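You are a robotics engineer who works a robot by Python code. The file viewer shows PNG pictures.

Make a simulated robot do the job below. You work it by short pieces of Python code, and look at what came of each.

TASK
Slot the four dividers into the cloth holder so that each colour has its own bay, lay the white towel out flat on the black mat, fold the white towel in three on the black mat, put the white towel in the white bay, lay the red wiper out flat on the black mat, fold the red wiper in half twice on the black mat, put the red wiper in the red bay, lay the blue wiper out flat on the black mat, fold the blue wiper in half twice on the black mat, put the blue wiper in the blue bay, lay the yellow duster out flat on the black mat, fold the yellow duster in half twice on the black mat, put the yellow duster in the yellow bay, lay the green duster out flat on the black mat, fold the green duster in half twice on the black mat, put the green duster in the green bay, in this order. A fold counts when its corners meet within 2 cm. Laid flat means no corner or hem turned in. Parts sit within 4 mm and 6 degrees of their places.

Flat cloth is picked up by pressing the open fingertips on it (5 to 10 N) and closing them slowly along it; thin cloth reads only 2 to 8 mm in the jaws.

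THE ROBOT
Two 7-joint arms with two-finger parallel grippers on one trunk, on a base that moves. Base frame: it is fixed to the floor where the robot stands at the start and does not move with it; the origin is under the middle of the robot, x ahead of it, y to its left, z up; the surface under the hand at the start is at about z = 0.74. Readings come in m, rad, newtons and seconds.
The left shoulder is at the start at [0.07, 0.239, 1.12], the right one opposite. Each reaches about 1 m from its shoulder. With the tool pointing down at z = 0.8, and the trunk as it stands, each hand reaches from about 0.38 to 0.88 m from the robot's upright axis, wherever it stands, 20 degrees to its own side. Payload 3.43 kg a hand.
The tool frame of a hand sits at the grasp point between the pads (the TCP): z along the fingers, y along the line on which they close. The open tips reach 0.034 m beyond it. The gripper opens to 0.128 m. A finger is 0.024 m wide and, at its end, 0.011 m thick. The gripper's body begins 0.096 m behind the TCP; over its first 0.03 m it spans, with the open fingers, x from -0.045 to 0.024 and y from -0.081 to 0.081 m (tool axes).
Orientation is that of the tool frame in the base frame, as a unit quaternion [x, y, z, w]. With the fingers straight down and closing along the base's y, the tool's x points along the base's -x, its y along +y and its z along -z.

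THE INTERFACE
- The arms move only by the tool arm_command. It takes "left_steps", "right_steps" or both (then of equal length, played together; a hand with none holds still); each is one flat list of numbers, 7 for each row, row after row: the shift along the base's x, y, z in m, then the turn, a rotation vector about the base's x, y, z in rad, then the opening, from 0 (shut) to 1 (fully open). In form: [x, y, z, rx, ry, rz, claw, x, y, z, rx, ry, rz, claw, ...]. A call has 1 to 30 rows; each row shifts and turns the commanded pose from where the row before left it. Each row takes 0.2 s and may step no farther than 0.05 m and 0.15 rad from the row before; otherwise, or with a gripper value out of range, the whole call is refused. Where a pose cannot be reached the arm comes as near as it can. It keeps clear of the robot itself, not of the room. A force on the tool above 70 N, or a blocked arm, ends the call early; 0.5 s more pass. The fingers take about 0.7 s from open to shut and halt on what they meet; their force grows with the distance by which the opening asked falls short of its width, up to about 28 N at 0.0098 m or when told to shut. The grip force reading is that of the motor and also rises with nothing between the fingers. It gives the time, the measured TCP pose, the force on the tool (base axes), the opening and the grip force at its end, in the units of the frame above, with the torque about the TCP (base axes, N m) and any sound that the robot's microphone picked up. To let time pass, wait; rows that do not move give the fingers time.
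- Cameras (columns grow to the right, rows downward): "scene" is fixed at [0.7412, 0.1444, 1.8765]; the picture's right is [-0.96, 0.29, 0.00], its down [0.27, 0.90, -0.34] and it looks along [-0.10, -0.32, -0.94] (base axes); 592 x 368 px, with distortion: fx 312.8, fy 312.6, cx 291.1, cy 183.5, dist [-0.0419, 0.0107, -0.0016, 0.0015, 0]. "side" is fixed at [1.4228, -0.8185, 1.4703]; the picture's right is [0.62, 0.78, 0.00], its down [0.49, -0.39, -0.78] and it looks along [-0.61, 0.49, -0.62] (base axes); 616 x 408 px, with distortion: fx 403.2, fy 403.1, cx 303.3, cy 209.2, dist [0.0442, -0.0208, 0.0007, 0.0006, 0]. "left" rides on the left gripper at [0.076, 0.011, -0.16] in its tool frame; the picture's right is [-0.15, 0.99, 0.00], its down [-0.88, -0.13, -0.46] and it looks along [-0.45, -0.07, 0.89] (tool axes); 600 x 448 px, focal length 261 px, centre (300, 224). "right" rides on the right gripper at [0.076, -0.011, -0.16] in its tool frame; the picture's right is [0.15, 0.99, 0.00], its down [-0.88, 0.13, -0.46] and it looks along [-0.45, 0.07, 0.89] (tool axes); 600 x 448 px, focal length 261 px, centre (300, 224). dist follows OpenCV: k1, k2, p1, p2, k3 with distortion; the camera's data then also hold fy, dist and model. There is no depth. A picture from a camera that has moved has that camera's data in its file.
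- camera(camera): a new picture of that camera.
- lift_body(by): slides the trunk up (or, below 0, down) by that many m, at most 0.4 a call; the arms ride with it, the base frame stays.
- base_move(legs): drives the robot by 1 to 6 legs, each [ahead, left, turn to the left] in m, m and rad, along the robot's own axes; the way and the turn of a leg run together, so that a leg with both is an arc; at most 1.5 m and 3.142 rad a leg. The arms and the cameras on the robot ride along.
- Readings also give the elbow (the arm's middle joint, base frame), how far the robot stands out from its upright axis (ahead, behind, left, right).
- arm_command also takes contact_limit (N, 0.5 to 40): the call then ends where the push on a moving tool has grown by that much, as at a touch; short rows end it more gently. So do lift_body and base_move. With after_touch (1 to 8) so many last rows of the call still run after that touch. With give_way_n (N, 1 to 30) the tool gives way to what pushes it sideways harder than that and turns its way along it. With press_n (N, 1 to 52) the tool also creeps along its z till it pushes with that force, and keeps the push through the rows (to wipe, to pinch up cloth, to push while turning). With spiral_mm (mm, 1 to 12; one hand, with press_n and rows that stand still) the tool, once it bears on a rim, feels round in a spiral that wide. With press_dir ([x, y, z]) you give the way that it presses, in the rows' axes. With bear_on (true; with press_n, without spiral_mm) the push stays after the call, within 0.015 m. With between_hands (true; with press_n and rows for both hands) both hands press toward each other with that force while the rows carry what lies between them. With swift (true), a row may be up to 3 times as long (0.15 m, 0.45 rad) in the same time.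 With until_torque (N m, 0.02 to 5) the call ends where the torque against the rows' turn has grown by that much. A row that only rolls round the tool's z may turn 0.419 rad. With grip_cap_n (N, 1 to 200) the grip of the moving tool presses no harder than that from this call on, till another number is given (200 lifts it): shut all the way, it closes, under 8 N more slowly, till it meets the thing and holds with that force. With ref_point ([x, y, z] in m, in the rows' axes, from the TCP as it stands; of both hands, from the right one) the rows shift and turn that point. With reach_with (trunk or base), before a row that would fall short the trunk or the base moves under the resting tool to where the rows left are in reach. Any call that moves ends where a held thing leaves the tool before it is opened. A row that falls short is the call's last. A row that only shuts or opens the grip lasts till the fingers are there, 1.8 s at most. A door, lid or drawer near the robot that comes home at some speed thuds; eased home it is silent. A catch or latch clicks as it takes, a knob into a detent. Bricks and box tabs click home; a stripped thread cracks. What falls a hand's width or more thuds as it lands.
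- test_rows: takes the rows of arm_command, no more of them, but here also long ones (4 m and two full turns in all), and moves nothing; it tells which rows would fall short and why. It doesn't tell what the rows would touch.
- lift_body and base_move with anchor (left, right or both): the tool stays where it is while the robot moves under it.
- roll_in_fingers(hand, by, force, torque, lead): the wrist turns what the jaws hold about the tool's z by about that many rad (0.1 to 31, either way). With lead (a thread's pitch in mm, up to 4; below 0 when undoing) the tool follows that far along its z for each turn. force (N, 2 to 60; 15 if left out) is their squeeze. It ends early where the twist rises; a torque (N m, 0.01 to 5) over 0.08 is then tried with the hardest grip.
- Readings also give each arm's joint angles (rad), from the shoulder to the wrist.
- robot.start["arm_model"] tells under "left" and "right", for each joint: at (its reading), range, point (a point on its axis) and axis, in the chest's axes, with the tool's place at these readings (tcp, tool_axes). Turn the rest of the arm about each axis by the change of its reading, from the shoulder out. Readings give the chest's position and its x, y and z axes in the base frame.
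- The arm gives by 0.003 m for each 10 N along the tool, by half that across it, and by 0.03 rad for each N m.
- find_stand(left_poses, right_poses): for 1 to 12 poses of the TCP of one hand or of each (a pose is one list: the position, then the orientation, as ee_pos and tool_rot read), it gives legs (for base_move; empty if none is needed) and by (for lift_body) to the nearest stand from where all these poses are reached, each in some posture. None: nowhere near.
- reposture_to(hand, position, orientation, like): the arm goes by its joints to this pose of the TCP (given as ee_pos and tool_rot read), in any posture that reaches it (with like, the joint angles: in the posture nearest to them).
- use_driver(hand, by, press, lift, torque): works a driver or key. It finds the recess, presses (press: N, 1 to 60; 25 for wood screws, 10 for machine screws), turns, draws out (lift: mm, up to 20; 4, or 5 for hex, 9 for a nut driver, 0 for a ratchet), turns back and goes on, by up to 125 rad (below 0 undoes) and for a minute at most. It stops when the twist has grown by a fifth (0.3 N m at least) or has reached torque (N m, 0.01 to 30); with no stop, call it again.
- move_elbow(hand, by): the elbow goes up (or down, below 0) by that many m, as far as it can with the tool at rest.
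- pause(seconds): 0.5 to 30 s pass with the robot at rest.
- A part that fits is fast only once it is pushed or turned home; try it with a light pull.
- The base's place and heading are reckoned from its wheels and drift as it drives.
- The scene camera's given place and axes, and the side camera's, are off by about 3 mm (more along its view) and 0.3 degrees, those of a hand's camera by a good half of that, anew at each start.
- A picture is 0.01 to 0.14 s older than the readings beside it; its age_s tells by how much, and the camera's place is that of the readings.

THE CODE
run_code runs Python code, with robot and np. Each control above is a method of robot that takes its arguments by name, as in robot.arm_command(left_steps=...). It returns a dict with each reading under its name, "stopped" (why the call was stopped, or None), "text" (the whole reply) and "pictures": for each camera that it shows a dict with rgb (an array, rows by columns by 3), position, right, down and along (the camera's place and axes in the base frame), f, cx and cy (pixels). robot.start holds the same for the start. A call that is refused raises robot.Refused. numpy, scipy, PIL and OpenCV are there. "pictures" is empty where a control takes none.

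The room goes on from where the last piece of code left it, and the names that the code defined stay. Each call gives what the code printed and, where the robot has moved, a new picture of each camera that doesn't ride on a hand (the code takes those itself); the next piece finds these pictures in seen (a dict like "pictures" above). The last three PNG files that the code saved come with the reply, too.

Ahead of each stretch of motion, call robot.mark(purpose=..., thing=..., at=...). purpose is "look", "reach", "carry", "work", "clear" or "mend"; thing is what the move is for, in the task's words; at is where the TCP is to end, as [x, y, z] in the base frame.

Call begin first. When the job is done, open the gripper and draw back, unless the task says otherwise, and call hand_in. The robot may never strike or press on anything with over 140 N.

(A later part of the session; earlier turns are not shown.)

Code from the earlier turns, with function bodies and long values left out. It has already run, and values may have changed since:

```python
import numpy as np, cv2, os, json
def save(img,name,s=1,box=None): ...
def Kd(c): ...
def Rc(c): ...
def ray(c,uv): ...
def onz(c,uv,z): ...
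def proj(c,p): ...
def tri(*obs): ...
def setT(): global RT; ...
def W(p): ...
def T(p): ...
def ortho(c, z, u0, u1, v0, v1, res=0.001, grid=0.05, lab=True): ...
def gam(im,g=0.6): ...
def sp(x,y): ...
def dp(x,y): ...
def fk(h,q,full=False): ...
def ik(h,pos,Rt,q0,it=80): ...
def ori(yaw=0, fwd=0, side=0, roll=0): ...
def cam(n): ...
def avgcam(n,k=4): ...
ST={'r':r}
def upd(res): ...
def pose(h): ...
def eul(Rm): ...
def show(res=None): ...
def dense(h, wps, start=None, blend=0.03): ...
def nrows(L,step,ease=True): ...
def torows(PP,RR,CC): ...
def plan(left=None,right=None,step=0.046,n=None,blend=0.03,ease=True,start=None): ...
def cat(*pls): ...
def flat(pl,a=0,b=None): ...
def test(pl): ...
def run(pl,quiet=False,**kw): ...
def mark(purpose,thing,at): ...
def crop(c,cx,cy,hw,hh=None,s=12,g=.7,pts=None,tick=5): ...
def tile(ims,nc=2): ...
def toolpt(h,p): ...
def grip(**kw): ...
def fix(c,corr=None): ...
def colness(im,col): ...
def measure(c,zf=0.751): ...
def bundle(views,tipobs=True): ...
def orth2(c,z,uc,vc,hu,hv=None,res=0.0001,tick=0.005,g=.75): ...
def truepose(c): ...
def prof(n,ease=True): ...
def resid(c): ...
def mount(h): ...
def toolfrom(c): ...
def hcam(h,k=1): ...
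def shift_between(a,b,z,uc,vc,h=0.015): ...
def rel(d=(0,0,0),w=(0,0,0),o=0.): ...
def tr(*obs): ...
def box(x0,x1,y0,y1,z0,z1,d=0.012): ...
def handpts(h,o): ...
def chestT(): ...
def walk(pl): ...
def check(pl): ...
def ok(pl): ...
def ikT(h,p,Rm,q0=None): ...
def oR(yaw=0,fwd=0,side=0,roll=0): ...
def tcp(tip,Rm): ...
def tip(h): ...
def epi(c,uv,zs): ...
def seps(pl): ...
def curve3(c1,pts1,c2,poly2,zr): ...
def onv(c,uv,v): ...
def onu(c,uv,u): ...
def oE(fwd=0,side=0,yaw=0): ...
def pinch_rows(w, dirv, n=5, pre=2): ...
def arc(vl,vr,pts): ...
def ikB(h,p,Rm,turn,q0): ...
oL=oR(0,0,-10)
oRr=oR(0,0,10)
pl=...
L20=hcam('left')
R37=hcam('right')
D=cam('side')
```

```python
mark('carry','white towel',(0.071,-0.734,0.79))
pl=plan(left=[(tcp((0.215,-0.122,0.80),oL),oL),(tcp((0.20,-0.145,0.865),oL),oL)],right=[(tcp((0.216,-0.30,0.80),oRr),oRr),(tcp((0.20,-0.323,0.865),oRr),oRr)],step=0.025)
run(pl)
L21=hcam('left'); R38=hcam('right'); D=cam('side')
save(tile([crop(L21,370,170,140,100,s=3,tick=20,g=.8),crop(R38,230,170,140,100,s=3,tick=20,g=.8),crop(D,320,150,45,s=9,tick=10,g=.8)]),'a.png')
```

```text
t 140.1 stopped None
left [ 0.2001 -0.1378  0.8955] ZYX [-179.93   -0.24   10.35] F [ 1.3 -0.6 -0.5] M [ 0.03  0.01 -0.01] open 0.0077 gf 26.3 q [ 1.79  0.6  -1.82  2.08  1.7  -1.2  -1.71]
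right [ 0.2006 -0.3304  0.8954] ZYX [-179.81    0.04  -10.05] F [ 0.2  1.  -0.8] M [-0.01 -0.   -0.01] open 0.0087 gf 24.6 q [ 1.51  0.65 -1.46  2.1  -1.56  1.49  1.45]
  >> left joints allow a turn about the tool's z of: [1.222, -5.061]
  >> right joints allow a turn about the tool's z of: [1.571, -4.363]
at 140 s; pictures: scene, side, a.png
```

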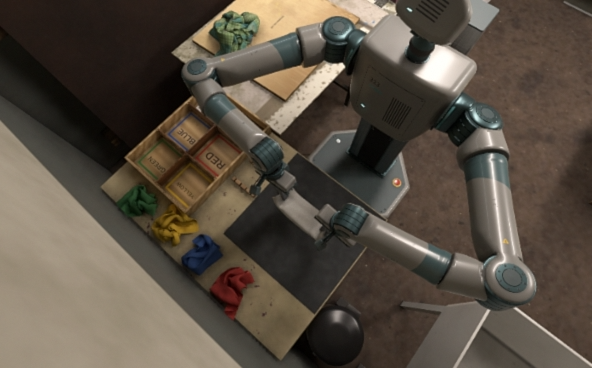

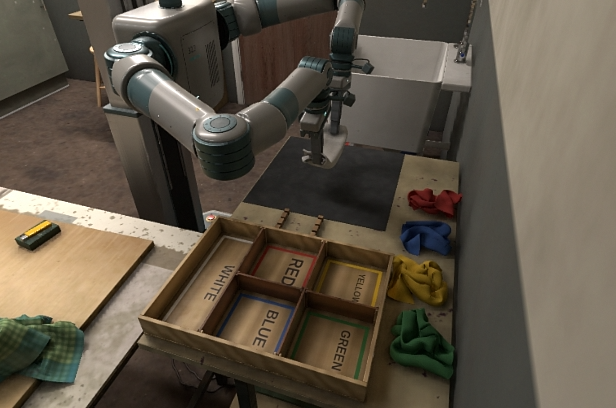

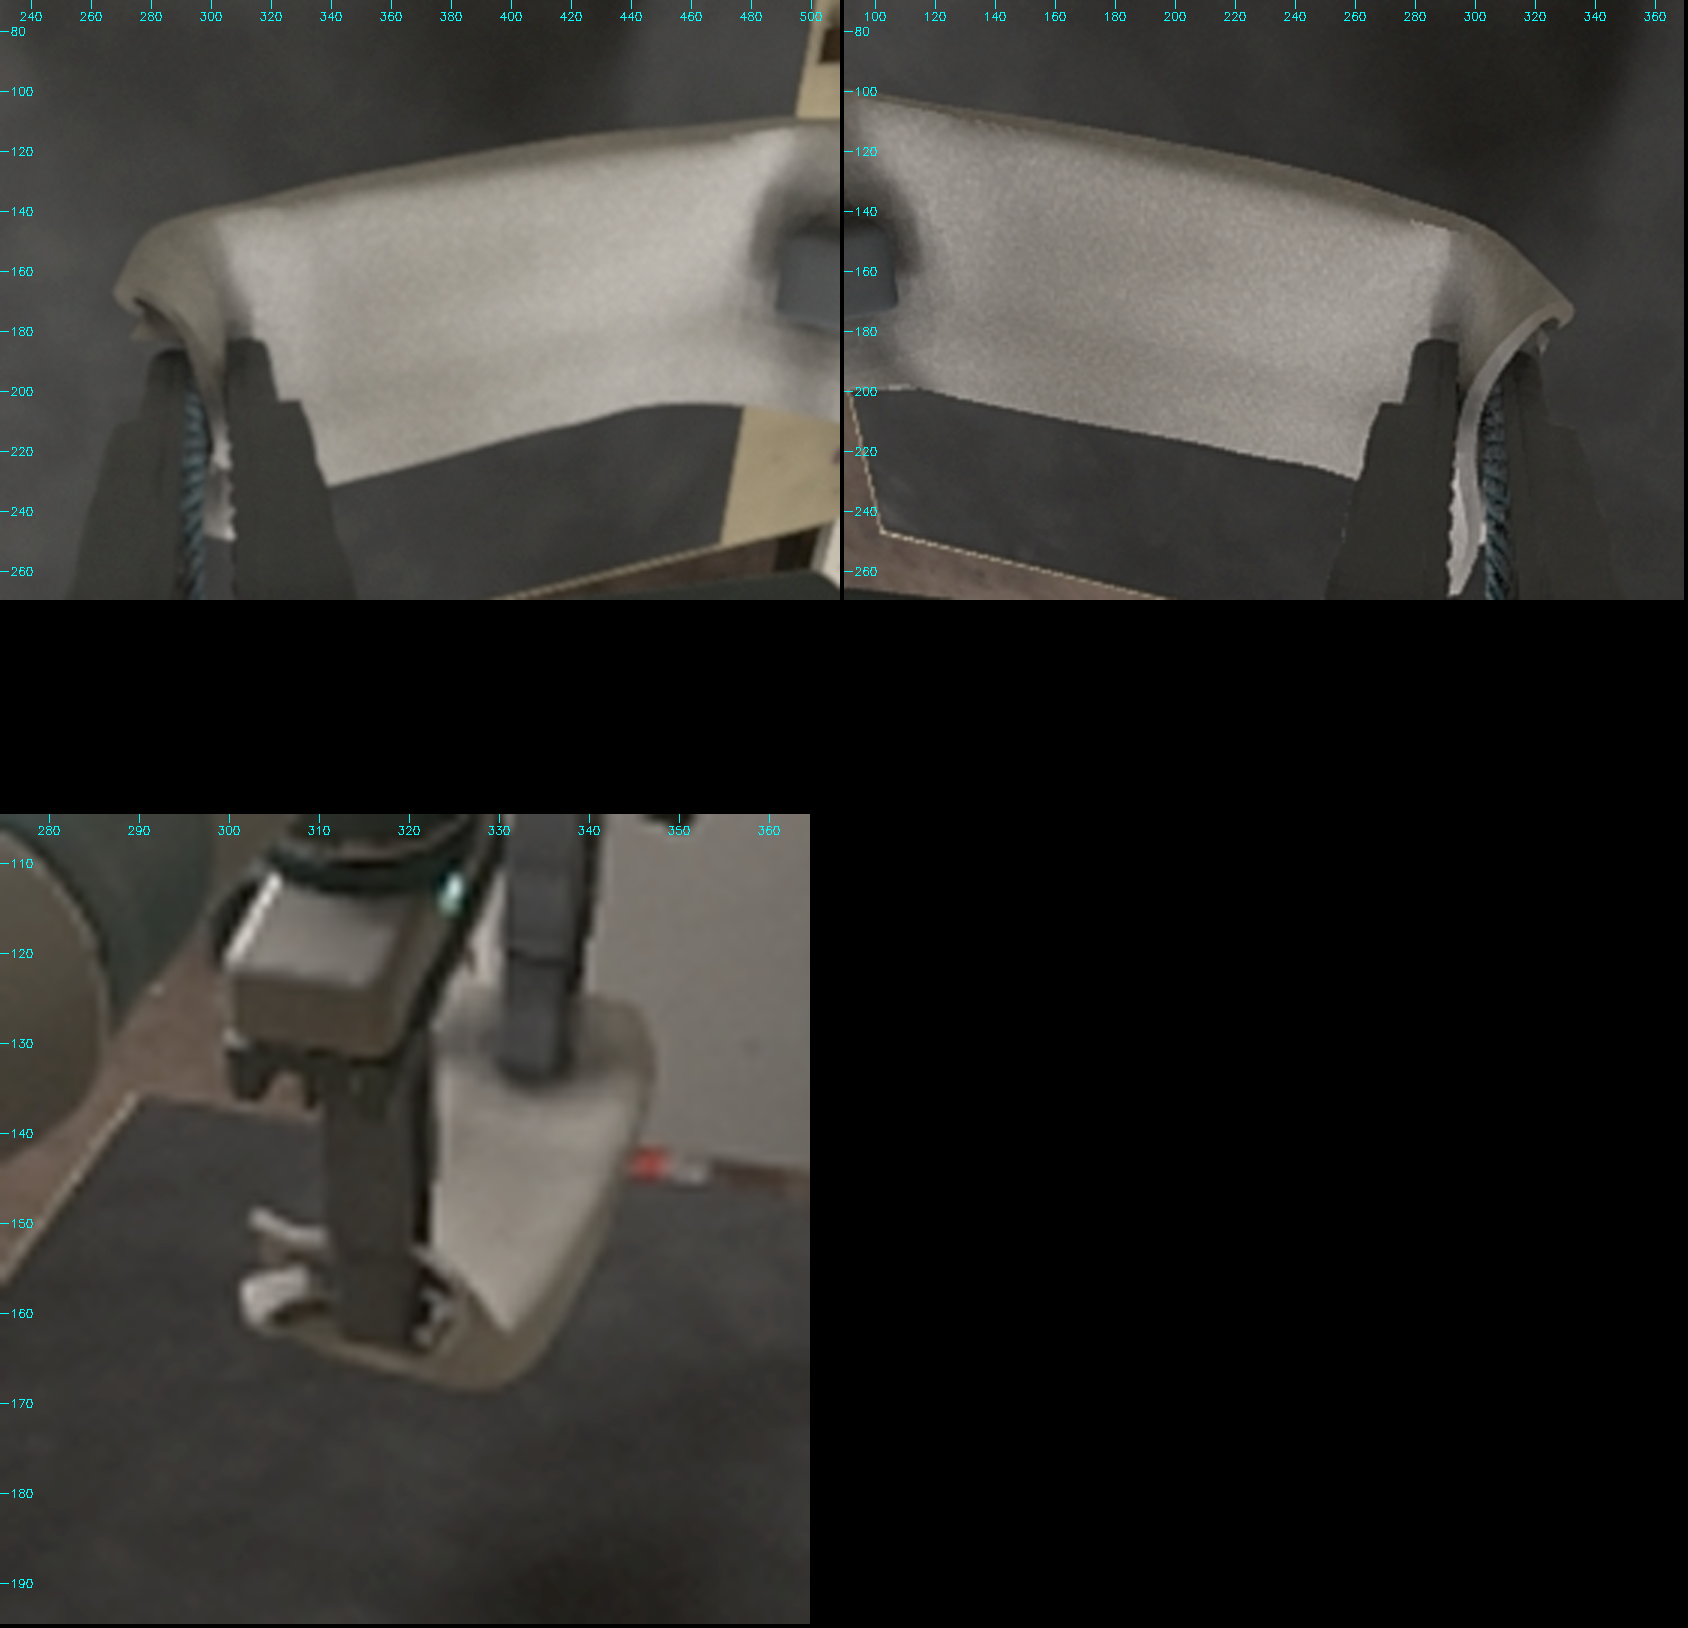

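```python
upd(robot.base_move(legs=[[0.0,0.0,float(np.radians(-15))]])); show()
print(ST['r']['robot x, y, heading'],np.linalg.norm(tip('left')-tip('right')))
oL=oR(0,0,-12); oRr=oR(0,0,12)
pl=plan(left=[(tcp((0.09,-0.60,0.862),oL),oL),(tcp((0.071,-0.645,0.835),oL),oL)],right=[(tcp((0.09,-0.778,0.862),oRr),oRr),(tcp((0.071,-0.823,0.835),oRr),oRr)],step=0.04)
print(seps(pl))
if ok(pl):
    run(pl)
    print(tip('left'),tip('right'))
    L22=hcam('left'); R39=hcam('right')
    save(tile([L22['rgb'],R39['rgb']]),'b.png',1.5)
```

```text
t 141.5 stopped None
left [ 0.2075 -0.2747  0.895 ] ZYX [164.98   0.01  10.7 ] F [-0.2 -0.2 -0.4] M [-0.    0.01  0.12] open 0.0076 gf 26.0 q [ 1.79  0.6  -1.82  2.08  1.7  -1.2  -1.71]
right [ 0.1564 -0.4583  0.8957] ZYX [164.97   0.12 -10.1 ] F [ 0.1  0.5 -0.5] M [-0.05  0.02  0.1 ] open 0.0086 gf 24.5 q [ 1.51  0.65 -1.46  2.1  -1.56  1.49  1.46]
[0.1981, -0.3777, 0.331] 0.17829971192150662
[0.178 0.178 0.177 0.177 0.177 0.177 0.177 0.177 0.178 0.178 0.178 0.178 0.178]
hands apart (0.062, 0) max u {'left': 0.317, 'right': 0.255} body z {'left': 0.945, 'right': 0.945} finger z {'left': 0.832, 'right': 0.832}
rows 12 | every row is in reach
t 145.3 stopped None
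left [ 0.0699 -0.639   0.8682] ZYX [179.79   0.01  11.63] F [ 0.  -0.5 -1. ] M [ 0.03 -0.02 -0.11] open 0.0076 gf 26.3 q [ 1.72 -0.3  -1.76  1.44  1.66 -1.17 -1.16]
right [ 0.072  -0.8306  0.8687] ZYX [-180.      0.08  -11.84] F [-0.7  0.1  0.4] M [ 0.03  0.01 -0.09] open 0.0083 gf 24.5 q [ 1.4   1.31 -1.4   1.76 -1.41  1.55  0.2 ]
  >> left joints allow a turn about the tool's z of: [1.745, -4.189]
  >> right joints allow a turn about the tool's z of: [2.793, -3.142]
[ 0.0699 -0.6459  0.8349] [ 0.072  -0.8236  0.8354]
at 145 s; pictures: scene, side, b.png
```

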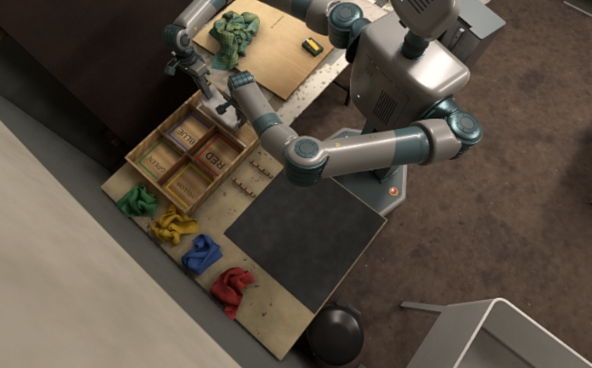

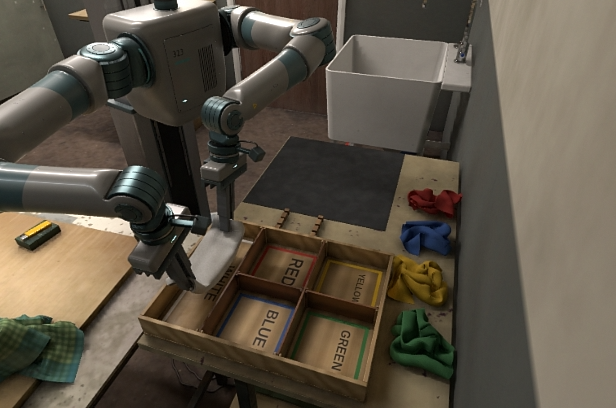

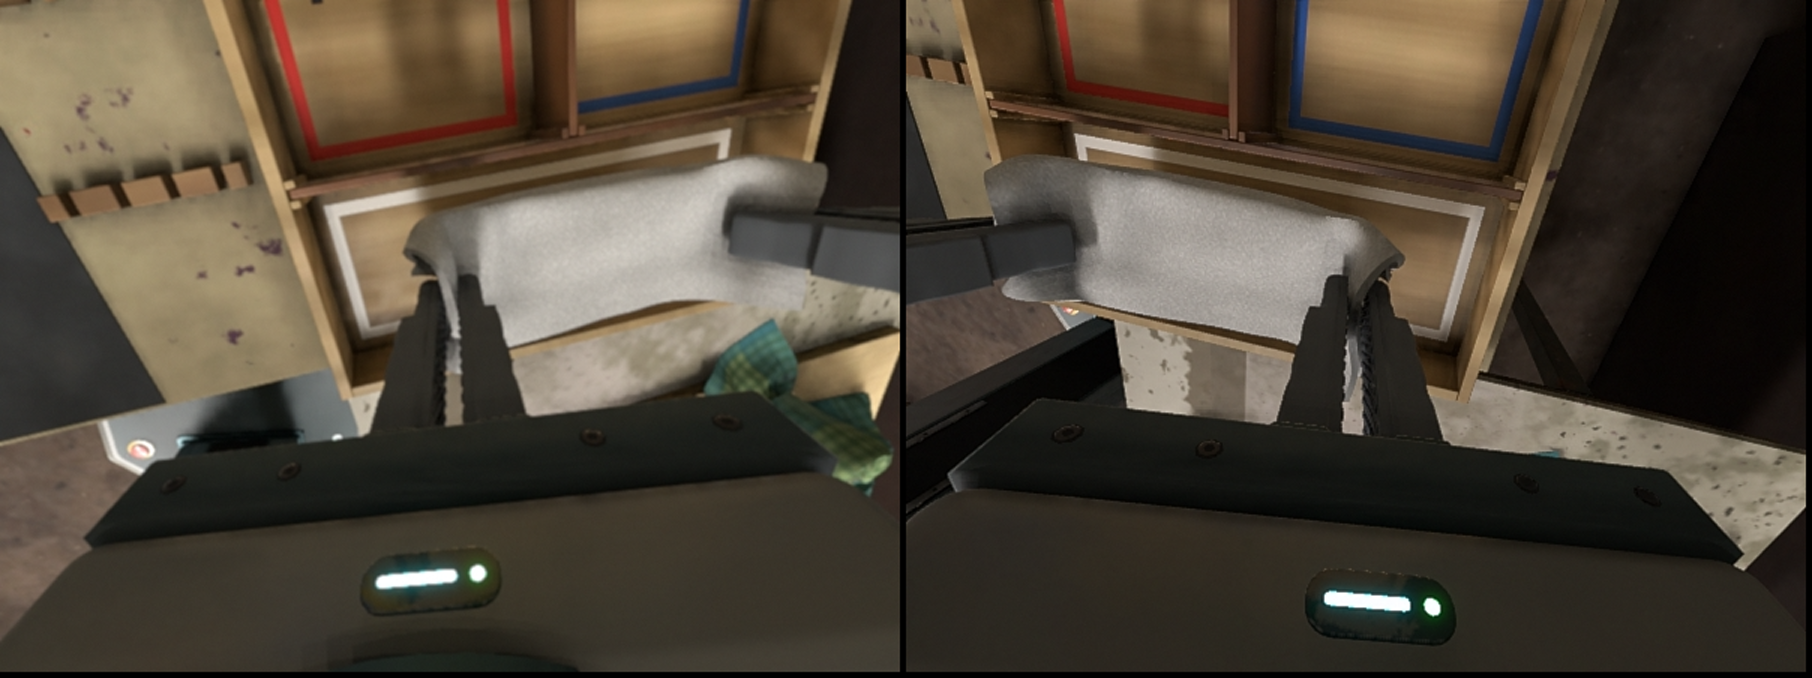

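```python
resid(R39); print(); resid(L22)
save(tile([orth2(R39,0.799,0.07,-0.734,0.09,0.18,res=0.0004,tick=0.02,g=.9),orth2(R39,0.83,0.07,-0.734,0.09,0.18,res=0.0004,tick=0.02,g=.9),orth2(L22,0.799,0.07,-0.734,0.09,0.18,res=0.0004,tick=0.02,g=.9),orth2(L22,0.83,0.07,-0.734,0.09,0.18,res=0.0004,tick=0.02,g=.9)],2),'a.png')
```

```text
u1 [-1.9, -2.0, -1.7, -1.7, -1.6, -1.5, -1.4, -1.3, -1.2, -1.1, -0.6, -0.6, -0.5, -0.5, -0.4, -0.3, -0.2, -0.1, -0.0, 0.1]
v0 [0.8, 1.0, 1.0, 1.2]
v2 [0.3, 0.2, 0.2, 0.4, 0.5]
v3 [-0.1, 0.0, 0.1, 0.1, 0.2, 0.2, -0.3, -0.4, -0.4, -0.3, -0.5, -0.3, -0.4, -0.5, -0.4, -0.4]
uw1 [-1.9, -1.6, -1.5, -1.5, -1.3, -1.1, -0.9, -0.7, -0.5, -0.5]

u1 [-2.2, -2.0, -1.9, -1.9, -1.8, -1.6, -1.6, -1.6, -1.5, -1.3, -0.5, -0.9, -0.8, -0.7, -0.6, -0.6, -0.5, -0.4, -0.4, -0.2]
v0 [-2.3, -2.2, -2.2, -2.1, -2.0, -2.0]
v1 [-1.0, -0.9, -0.7, -0.7, -0.6]
v3 [1.1, 0.0, 0.8, 0.7]
uw0 [0.0]
uw1 [-1.6, -1.4, -1.3, -1.0, -1.1, -0.8, -0.4, -0.4, -0.2, -0.0]
at 145 s; pictures: a.png
```

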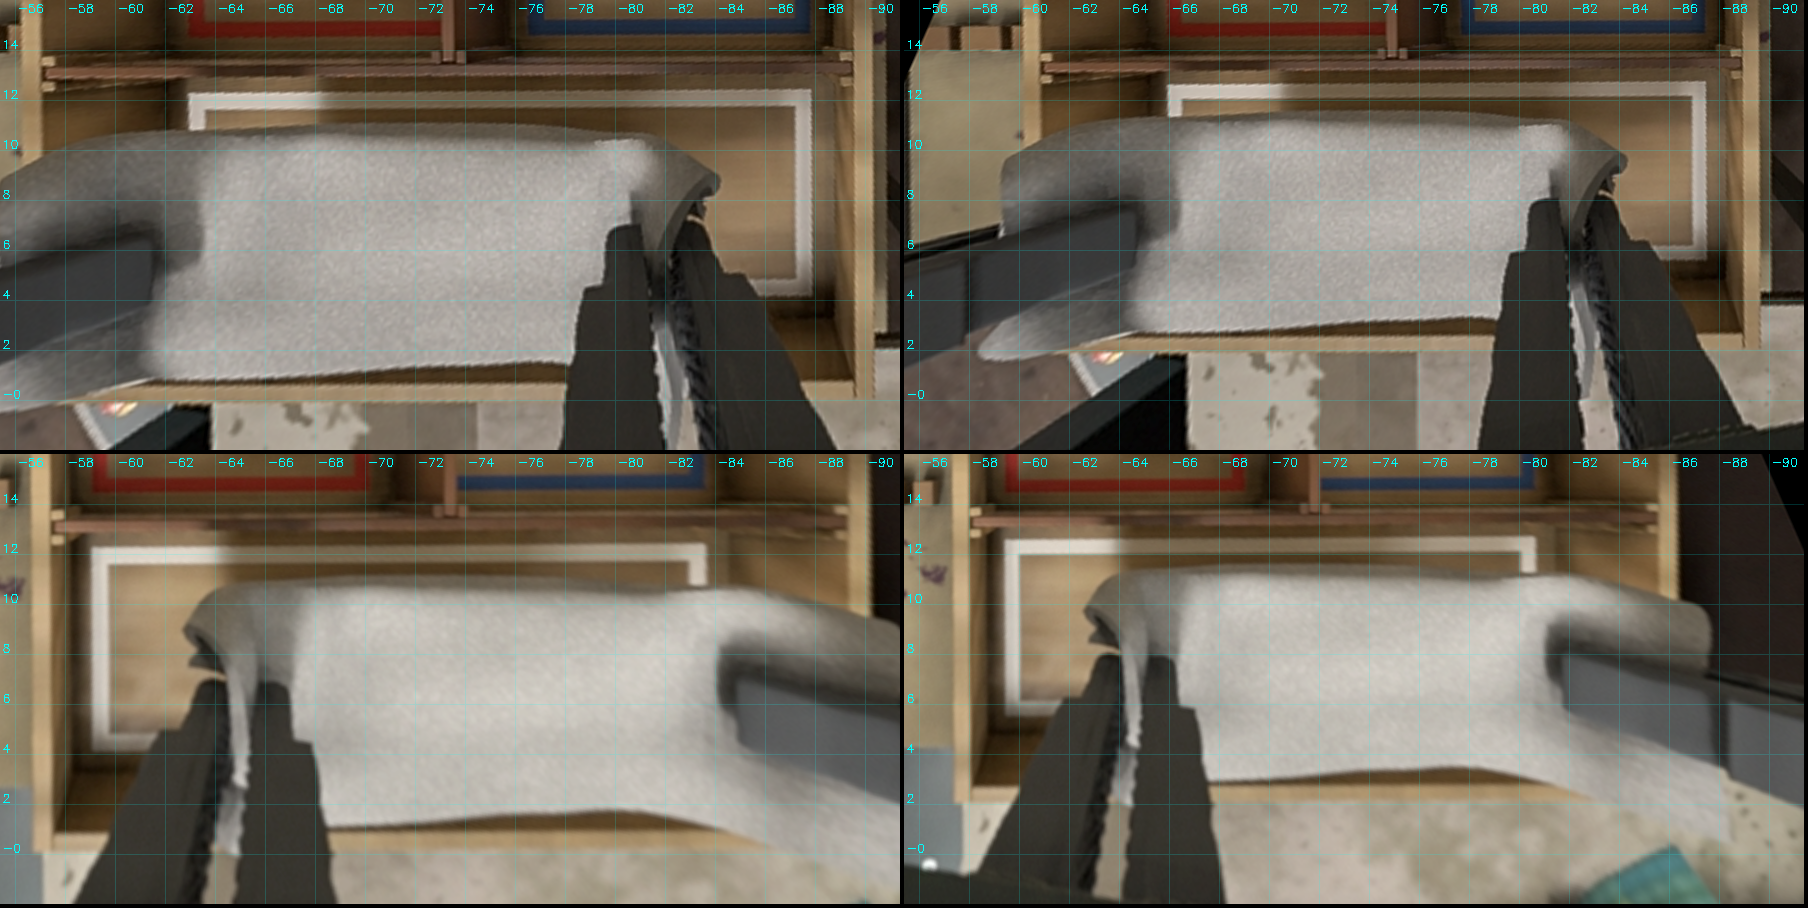

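```python
run(plan(left=[(tcp((0.0675,-0.645,0.761),oL),oL)],right=[(tcp((0.0685,-0.823,0.760),oRr),oRr)],step=0.02))
print(tip('left'),tip('right'))
mark('clear','white towel',(0.07,-0.734,0.87))
pl={'left':[rel((0,0.006,0.001),o=0.02),rel((0,0.008,0),o=0.02),rel((0,0.008,0),o=0.02),rel((0,0.006,0.001),o=0.02),rel((0,0.001,0.012),o=0.02),rel((0,0,0.03),o=0.02),rel((0.005,0.005,0.035),o=0.02),rel((0.01,0.01,0.02),o=0.02)],
    'right':[rel((0,-0.006,0.001),o=0.02),rel((0,-0.008,0),o=0.02),rel((0,-0.008,0),o=0.02),rel((0,-0.006,0.001),o=0.02),rel((0,-0.001,0.012),o=0.02),rel((0,0,0.03),o=0.02),rel((0.005,0.005,0.035),o=0.02),rel((0.01,0.01,0.02),o=0.02)]}
run(pl)
L23=hcam('left'); R40=hcam('right'); D=cam('side')
save(tile([L23['rgb'],R40['rgb']]),'b.png',1.5)
save(tile([orth2(R40,0.76,0.07,-0.80,0.08,0.11,res=0.0003,tick=0.02,g=.9),orth2(L23,0.76,0.07,-0.67,0.08,0.11,res=0.0003,tick=0.02,g=.9),crop(D,205,280,55,s=7,tick=10,g=.8)],2),'a.png')
```

```text
t 146.8 stopped None
left [ 0.0674 -0.6387  0.7949] ZYX [-179.85   -0.01   12.35] F [-1.4 -1.5  3. ] M [-0.11  0.06 -0.07] open 0.0076 gf 25.6 q [ 1.61 -0.31 -1.87  1.43  1.56 -1.07 -1.12]
right [ 0.0665 -0.8302  0.7967] ZYX [179.93  -0.26 -11.94] F [-0.7 -2.3  6.1] M [ 0.    0.09 -0.03] open 0.0084 gf 24.5 q [ 1.29  1.3  -1.45  1.74 -1.47  1.4   0.16]
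  >> left joints allow a turn about the tool's z of: [1.745, -4.014]
  >> right joints allow a turn about the tool's z of: [2.793, -3.142]
[ 0.0674 -0.6459  0.7617] [ 0.0663 -0.8232  0.7634]
t 149.4 stopped None
left [ 0.0825 -0.5934  0.8938] ZYX [-179.99    0.03   11.87] F [-0.2  0.2 -0.5] M [-0.03  0.02 -0.03] open 0.0207 gf 0.0 q [ 1.77 -0.18 -1.75  1.6   1.67 -1.16 -1.12]
right [ 0.0844 -0.8433  0.892 ] ZYX [-179.93   -0.26  -12.31] F [-0.2  0.1 -0.5] M [-0.01  0.01 -0.03] open 0.0196 gf 0.1 q [ 1.47  1.28 -1.42  1.69 -1.38  1.6   0.16]
  >> left joints allow a turn about the tool's z of: [1.745, -4.189]
  >> right joints allow a turn about the tool's z of: [2.793, -3.142]
at 149 s; pictures: scene, side, b.png, a.png
```

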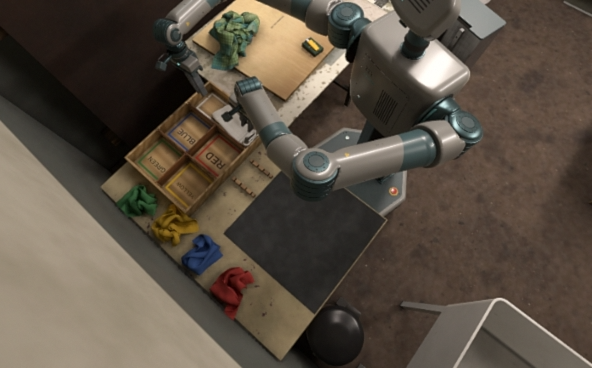

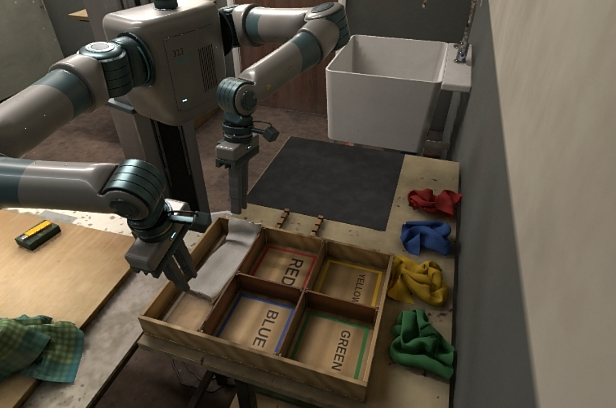

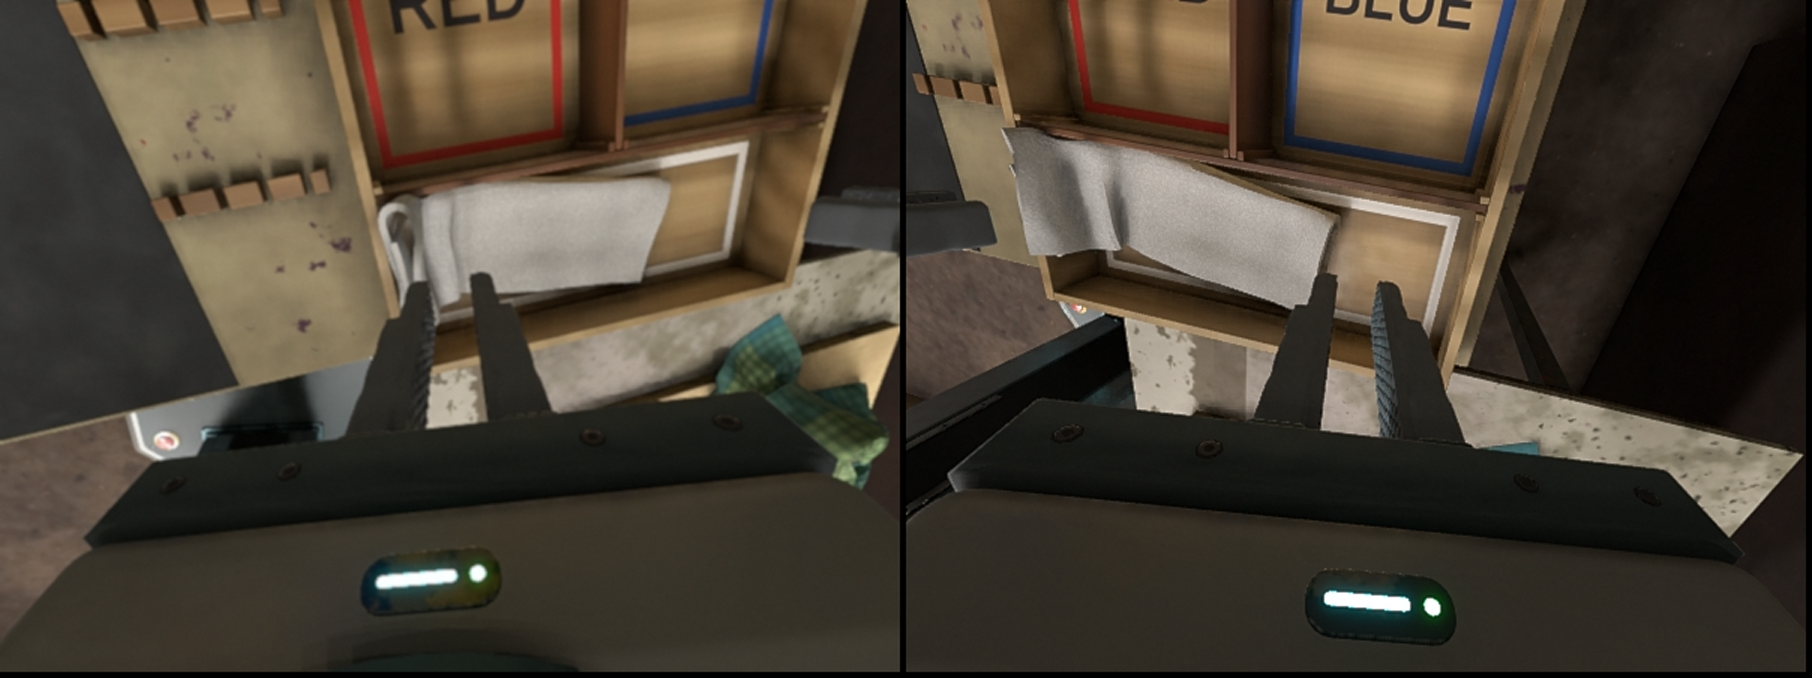

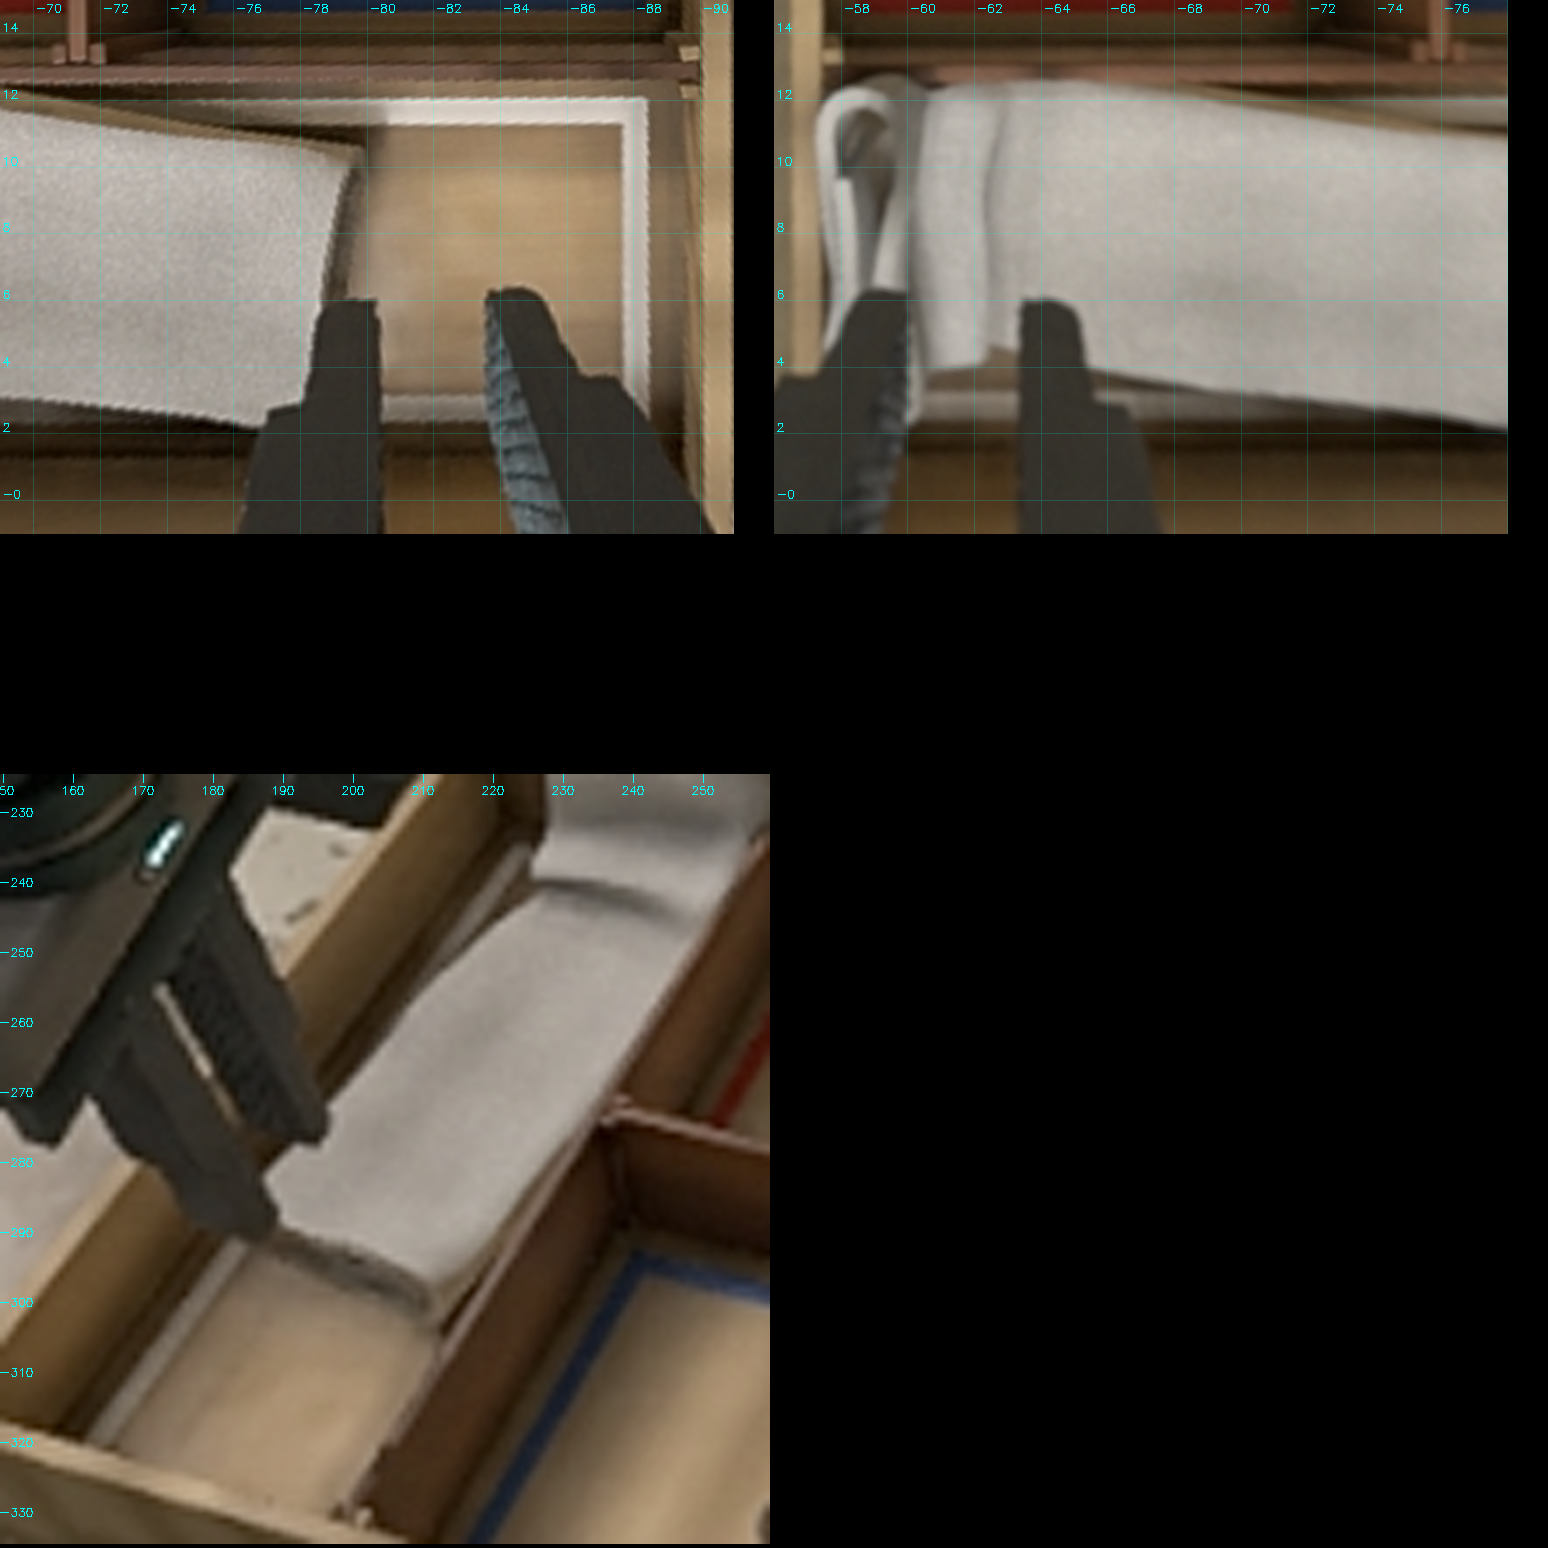

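```python
L23=hcam('left',3); R40=hcam('right',3); S=avgcam('scene',2)
save(tile([crop(L23,280,170,50,s=8,tick=10,g=.9),crop(R40,105,130,50,s=8,tick=10,g=.9),crop(R40,275,170,50,s=8,tick=10,g=.9),crop(L23,425,155,50,s=8,tick=10,g=.9)],2),'a.png')
```

```text
at 149 s; pictures: a.png
```

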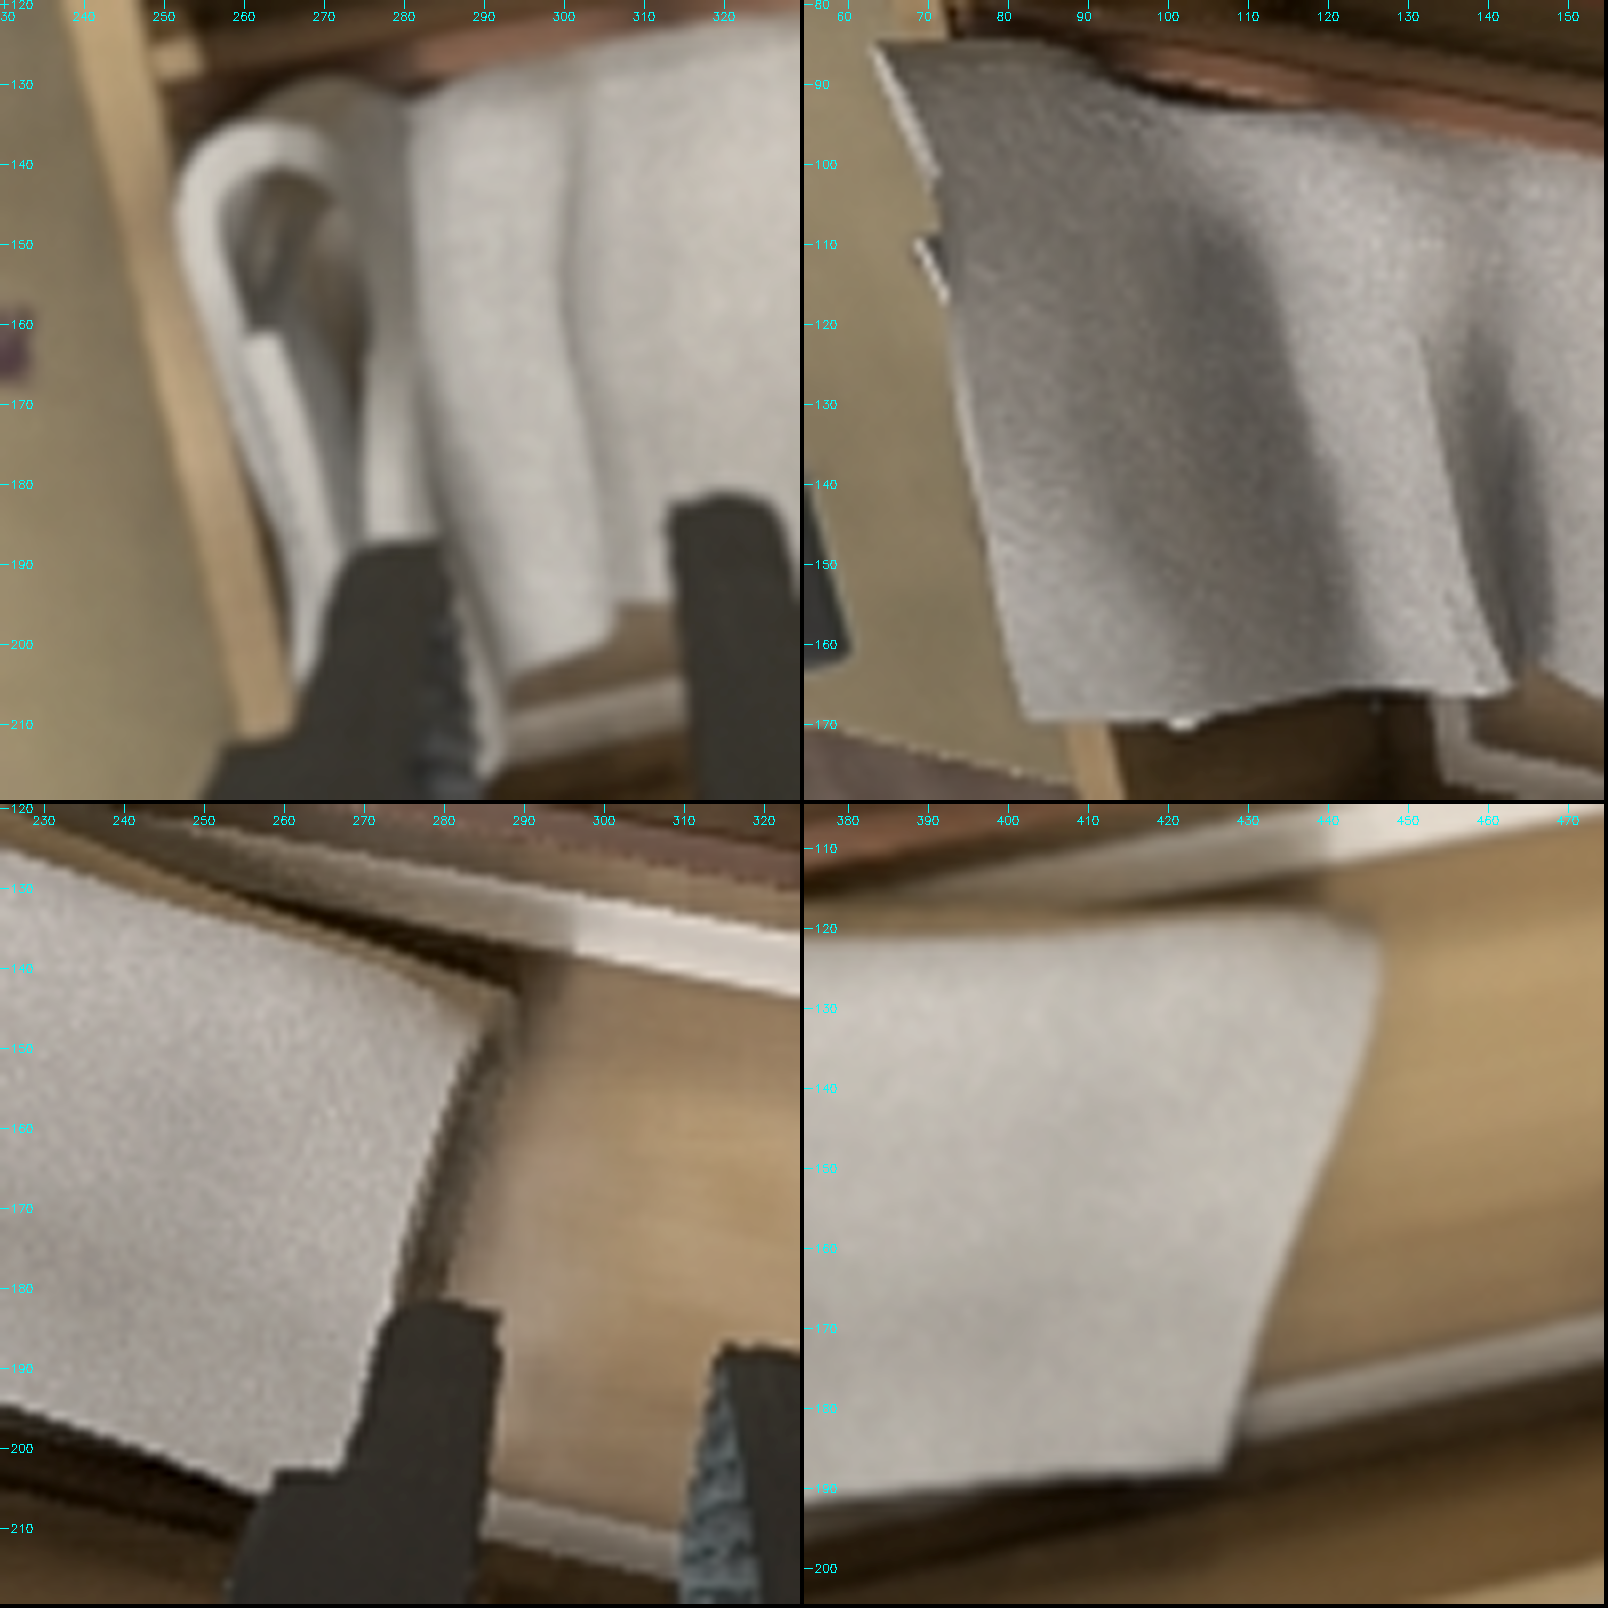

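```python
print('inner corner',tr((L23,(262,161)),(R40,(68.5,109))))
print('loop tip',tr((L23,(262,136)),(R40,(63.5,85.5))))
print('top corner',tr((L23,(290,216)),(R40,(82,169.5))))
print('hump hem',tr((L23,(305,199)),(R40,(143,165.5))))
print('right top corner',tr((L23,(427,187.5)),(R40,(262,207))))
print('right loop',tr((L23,(446,122)),(R40,(285,147))))
```

```text
inner corner (array([ 0.108 , -0.5788,  0.8156]), [0.75, 0.68])
loop tip (array([ 0.1296, -0.5831,  0.8187]), [0.38, 0.35])
top corner (array([ 0.0525, -0.5936,  0.8276]), [2.71, 2.43])
hump hem (array([ 0.047 , -0.6197,  0.7725]), [0.05, 0.04])
right top corner (array([ 0.027 , -0.7783,  0.7716]), [0.52, 0.55])
right loop (array([ 0.1027, -0.7974,  0.7703]), [0.48, 0.51])
at 149 s; pictures: none, as the robot has not moved
```

```python
mark('mend','white towel',(0.068,-0.825,0.795))
o=oR(-8,0,10)
run(plan(right=[(tcp((0.068,-0.775,0.80),o),o,0.044),(tcp((0.068,-0.775,0.758),o),o)],step=0.03,blend=0.02),quiet=True)
R41=hcam('right')
run({'right':pinch_rows(0.044,(0.14,0.99,0),n=6,pre=3)},press_n=8)
print(tip('right'))
R42=hcam('right'); save(tile([R41['rgb'],R42['rgb']]),'b.png',1.5)
```

```text
t 153.7 stopped None
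left [ 0.0821 -0.5934  0.8938] ZYX [-179.96   -0.     11.99] F [-0.7 -0.  -0.9] M [-0.02  0.   -0.01] open 0.0207 gf 0.1 q [ 1.77 -0.18 -1.75  1.6   1.67 -1.16 -1.12]
right [ 0.0692 -0.7637  0.7893] ZYX [172.    -0.08  -9.55] F [-1.9 -5.6  7.6] M [-0.15  0.1  -0.04] open 0.0082 gf 26.1 q [ 1.29  1.27 -1.48  1.94 -1.57  1.35  0.54]
  >> right joints allow a turn about the tool's z of: [2.443, -3.491]
[ 0.0699 -0.7581  0.7558]
at 154 s; pictures: scene, side, b.png
```

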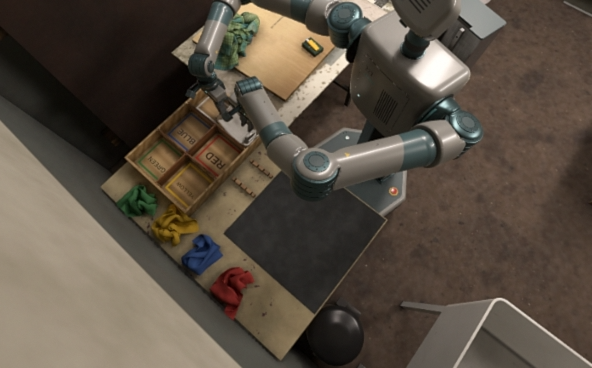

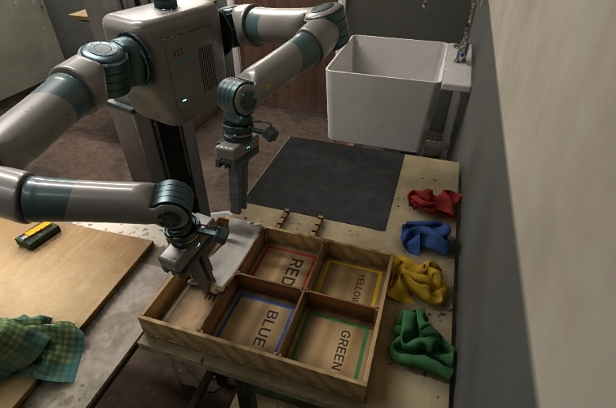

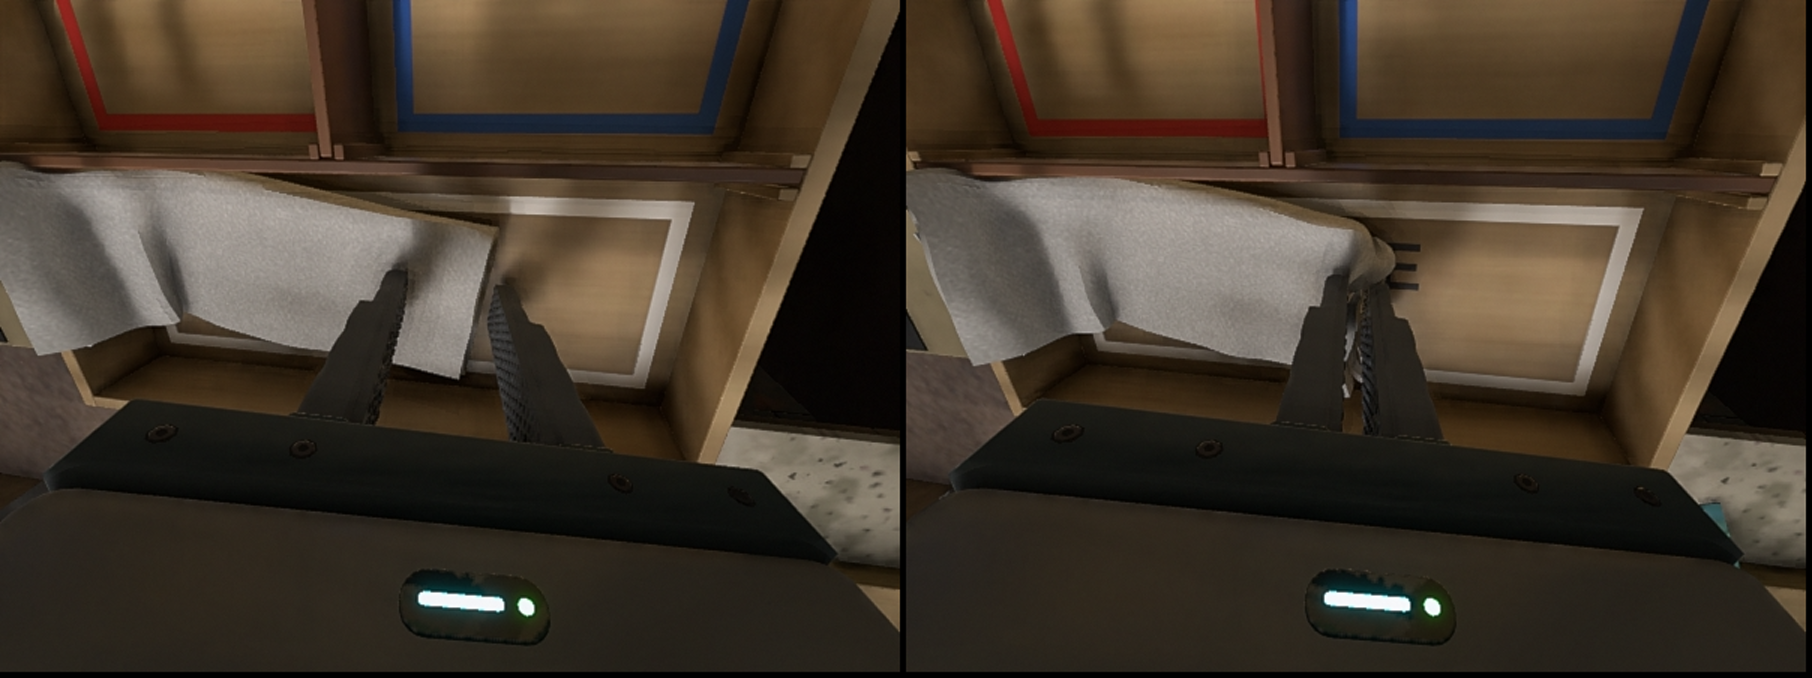

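```python
o=oR(-2,0,10)
run(plan(right=[(tcp((0.069,-0.764,0.772),o),o),(tcp((0.066,-0.815,0.772),o),o),(tcp((0.066,-0.826,0.764),o),o)],step=0.015,blend=0.01))
print(tip('right'))
L24=hcam('left'); R43=hcam('right'); save(tile([L24['rgb'],R43['rgb']]),'b.png',1.5)
```

```text
t 155.9 stopped None
left [ 0.0824 -0.5933  0.8938] ZYX [-179.96   -0.     11.99] F [-0.1  0.6 -0.1] M [ 0.01  0.   -0.01] open 0.0207 gf 0.0 q [ 1.77 -0.18 -1.75  1.6   1.67 -1.16 -1.12]
right [ 0.0655 -0.8269  0.7947] ZYX [177.94  -0.   -10.61] F [0.2 1.6 0.5] M [ 0.06 -0.02 -0.05] open 0.0081 gf 26.2 q [ 1.28  1.31 -1.44  1.78 -1.5   1.39  0.23]
  >> right joints allow a turn about the tool's z of: [2.793, -3.142]
[ 0.0657 -0.8207  0.7613]
at 156 s; pictures: scene, side, b.png
```

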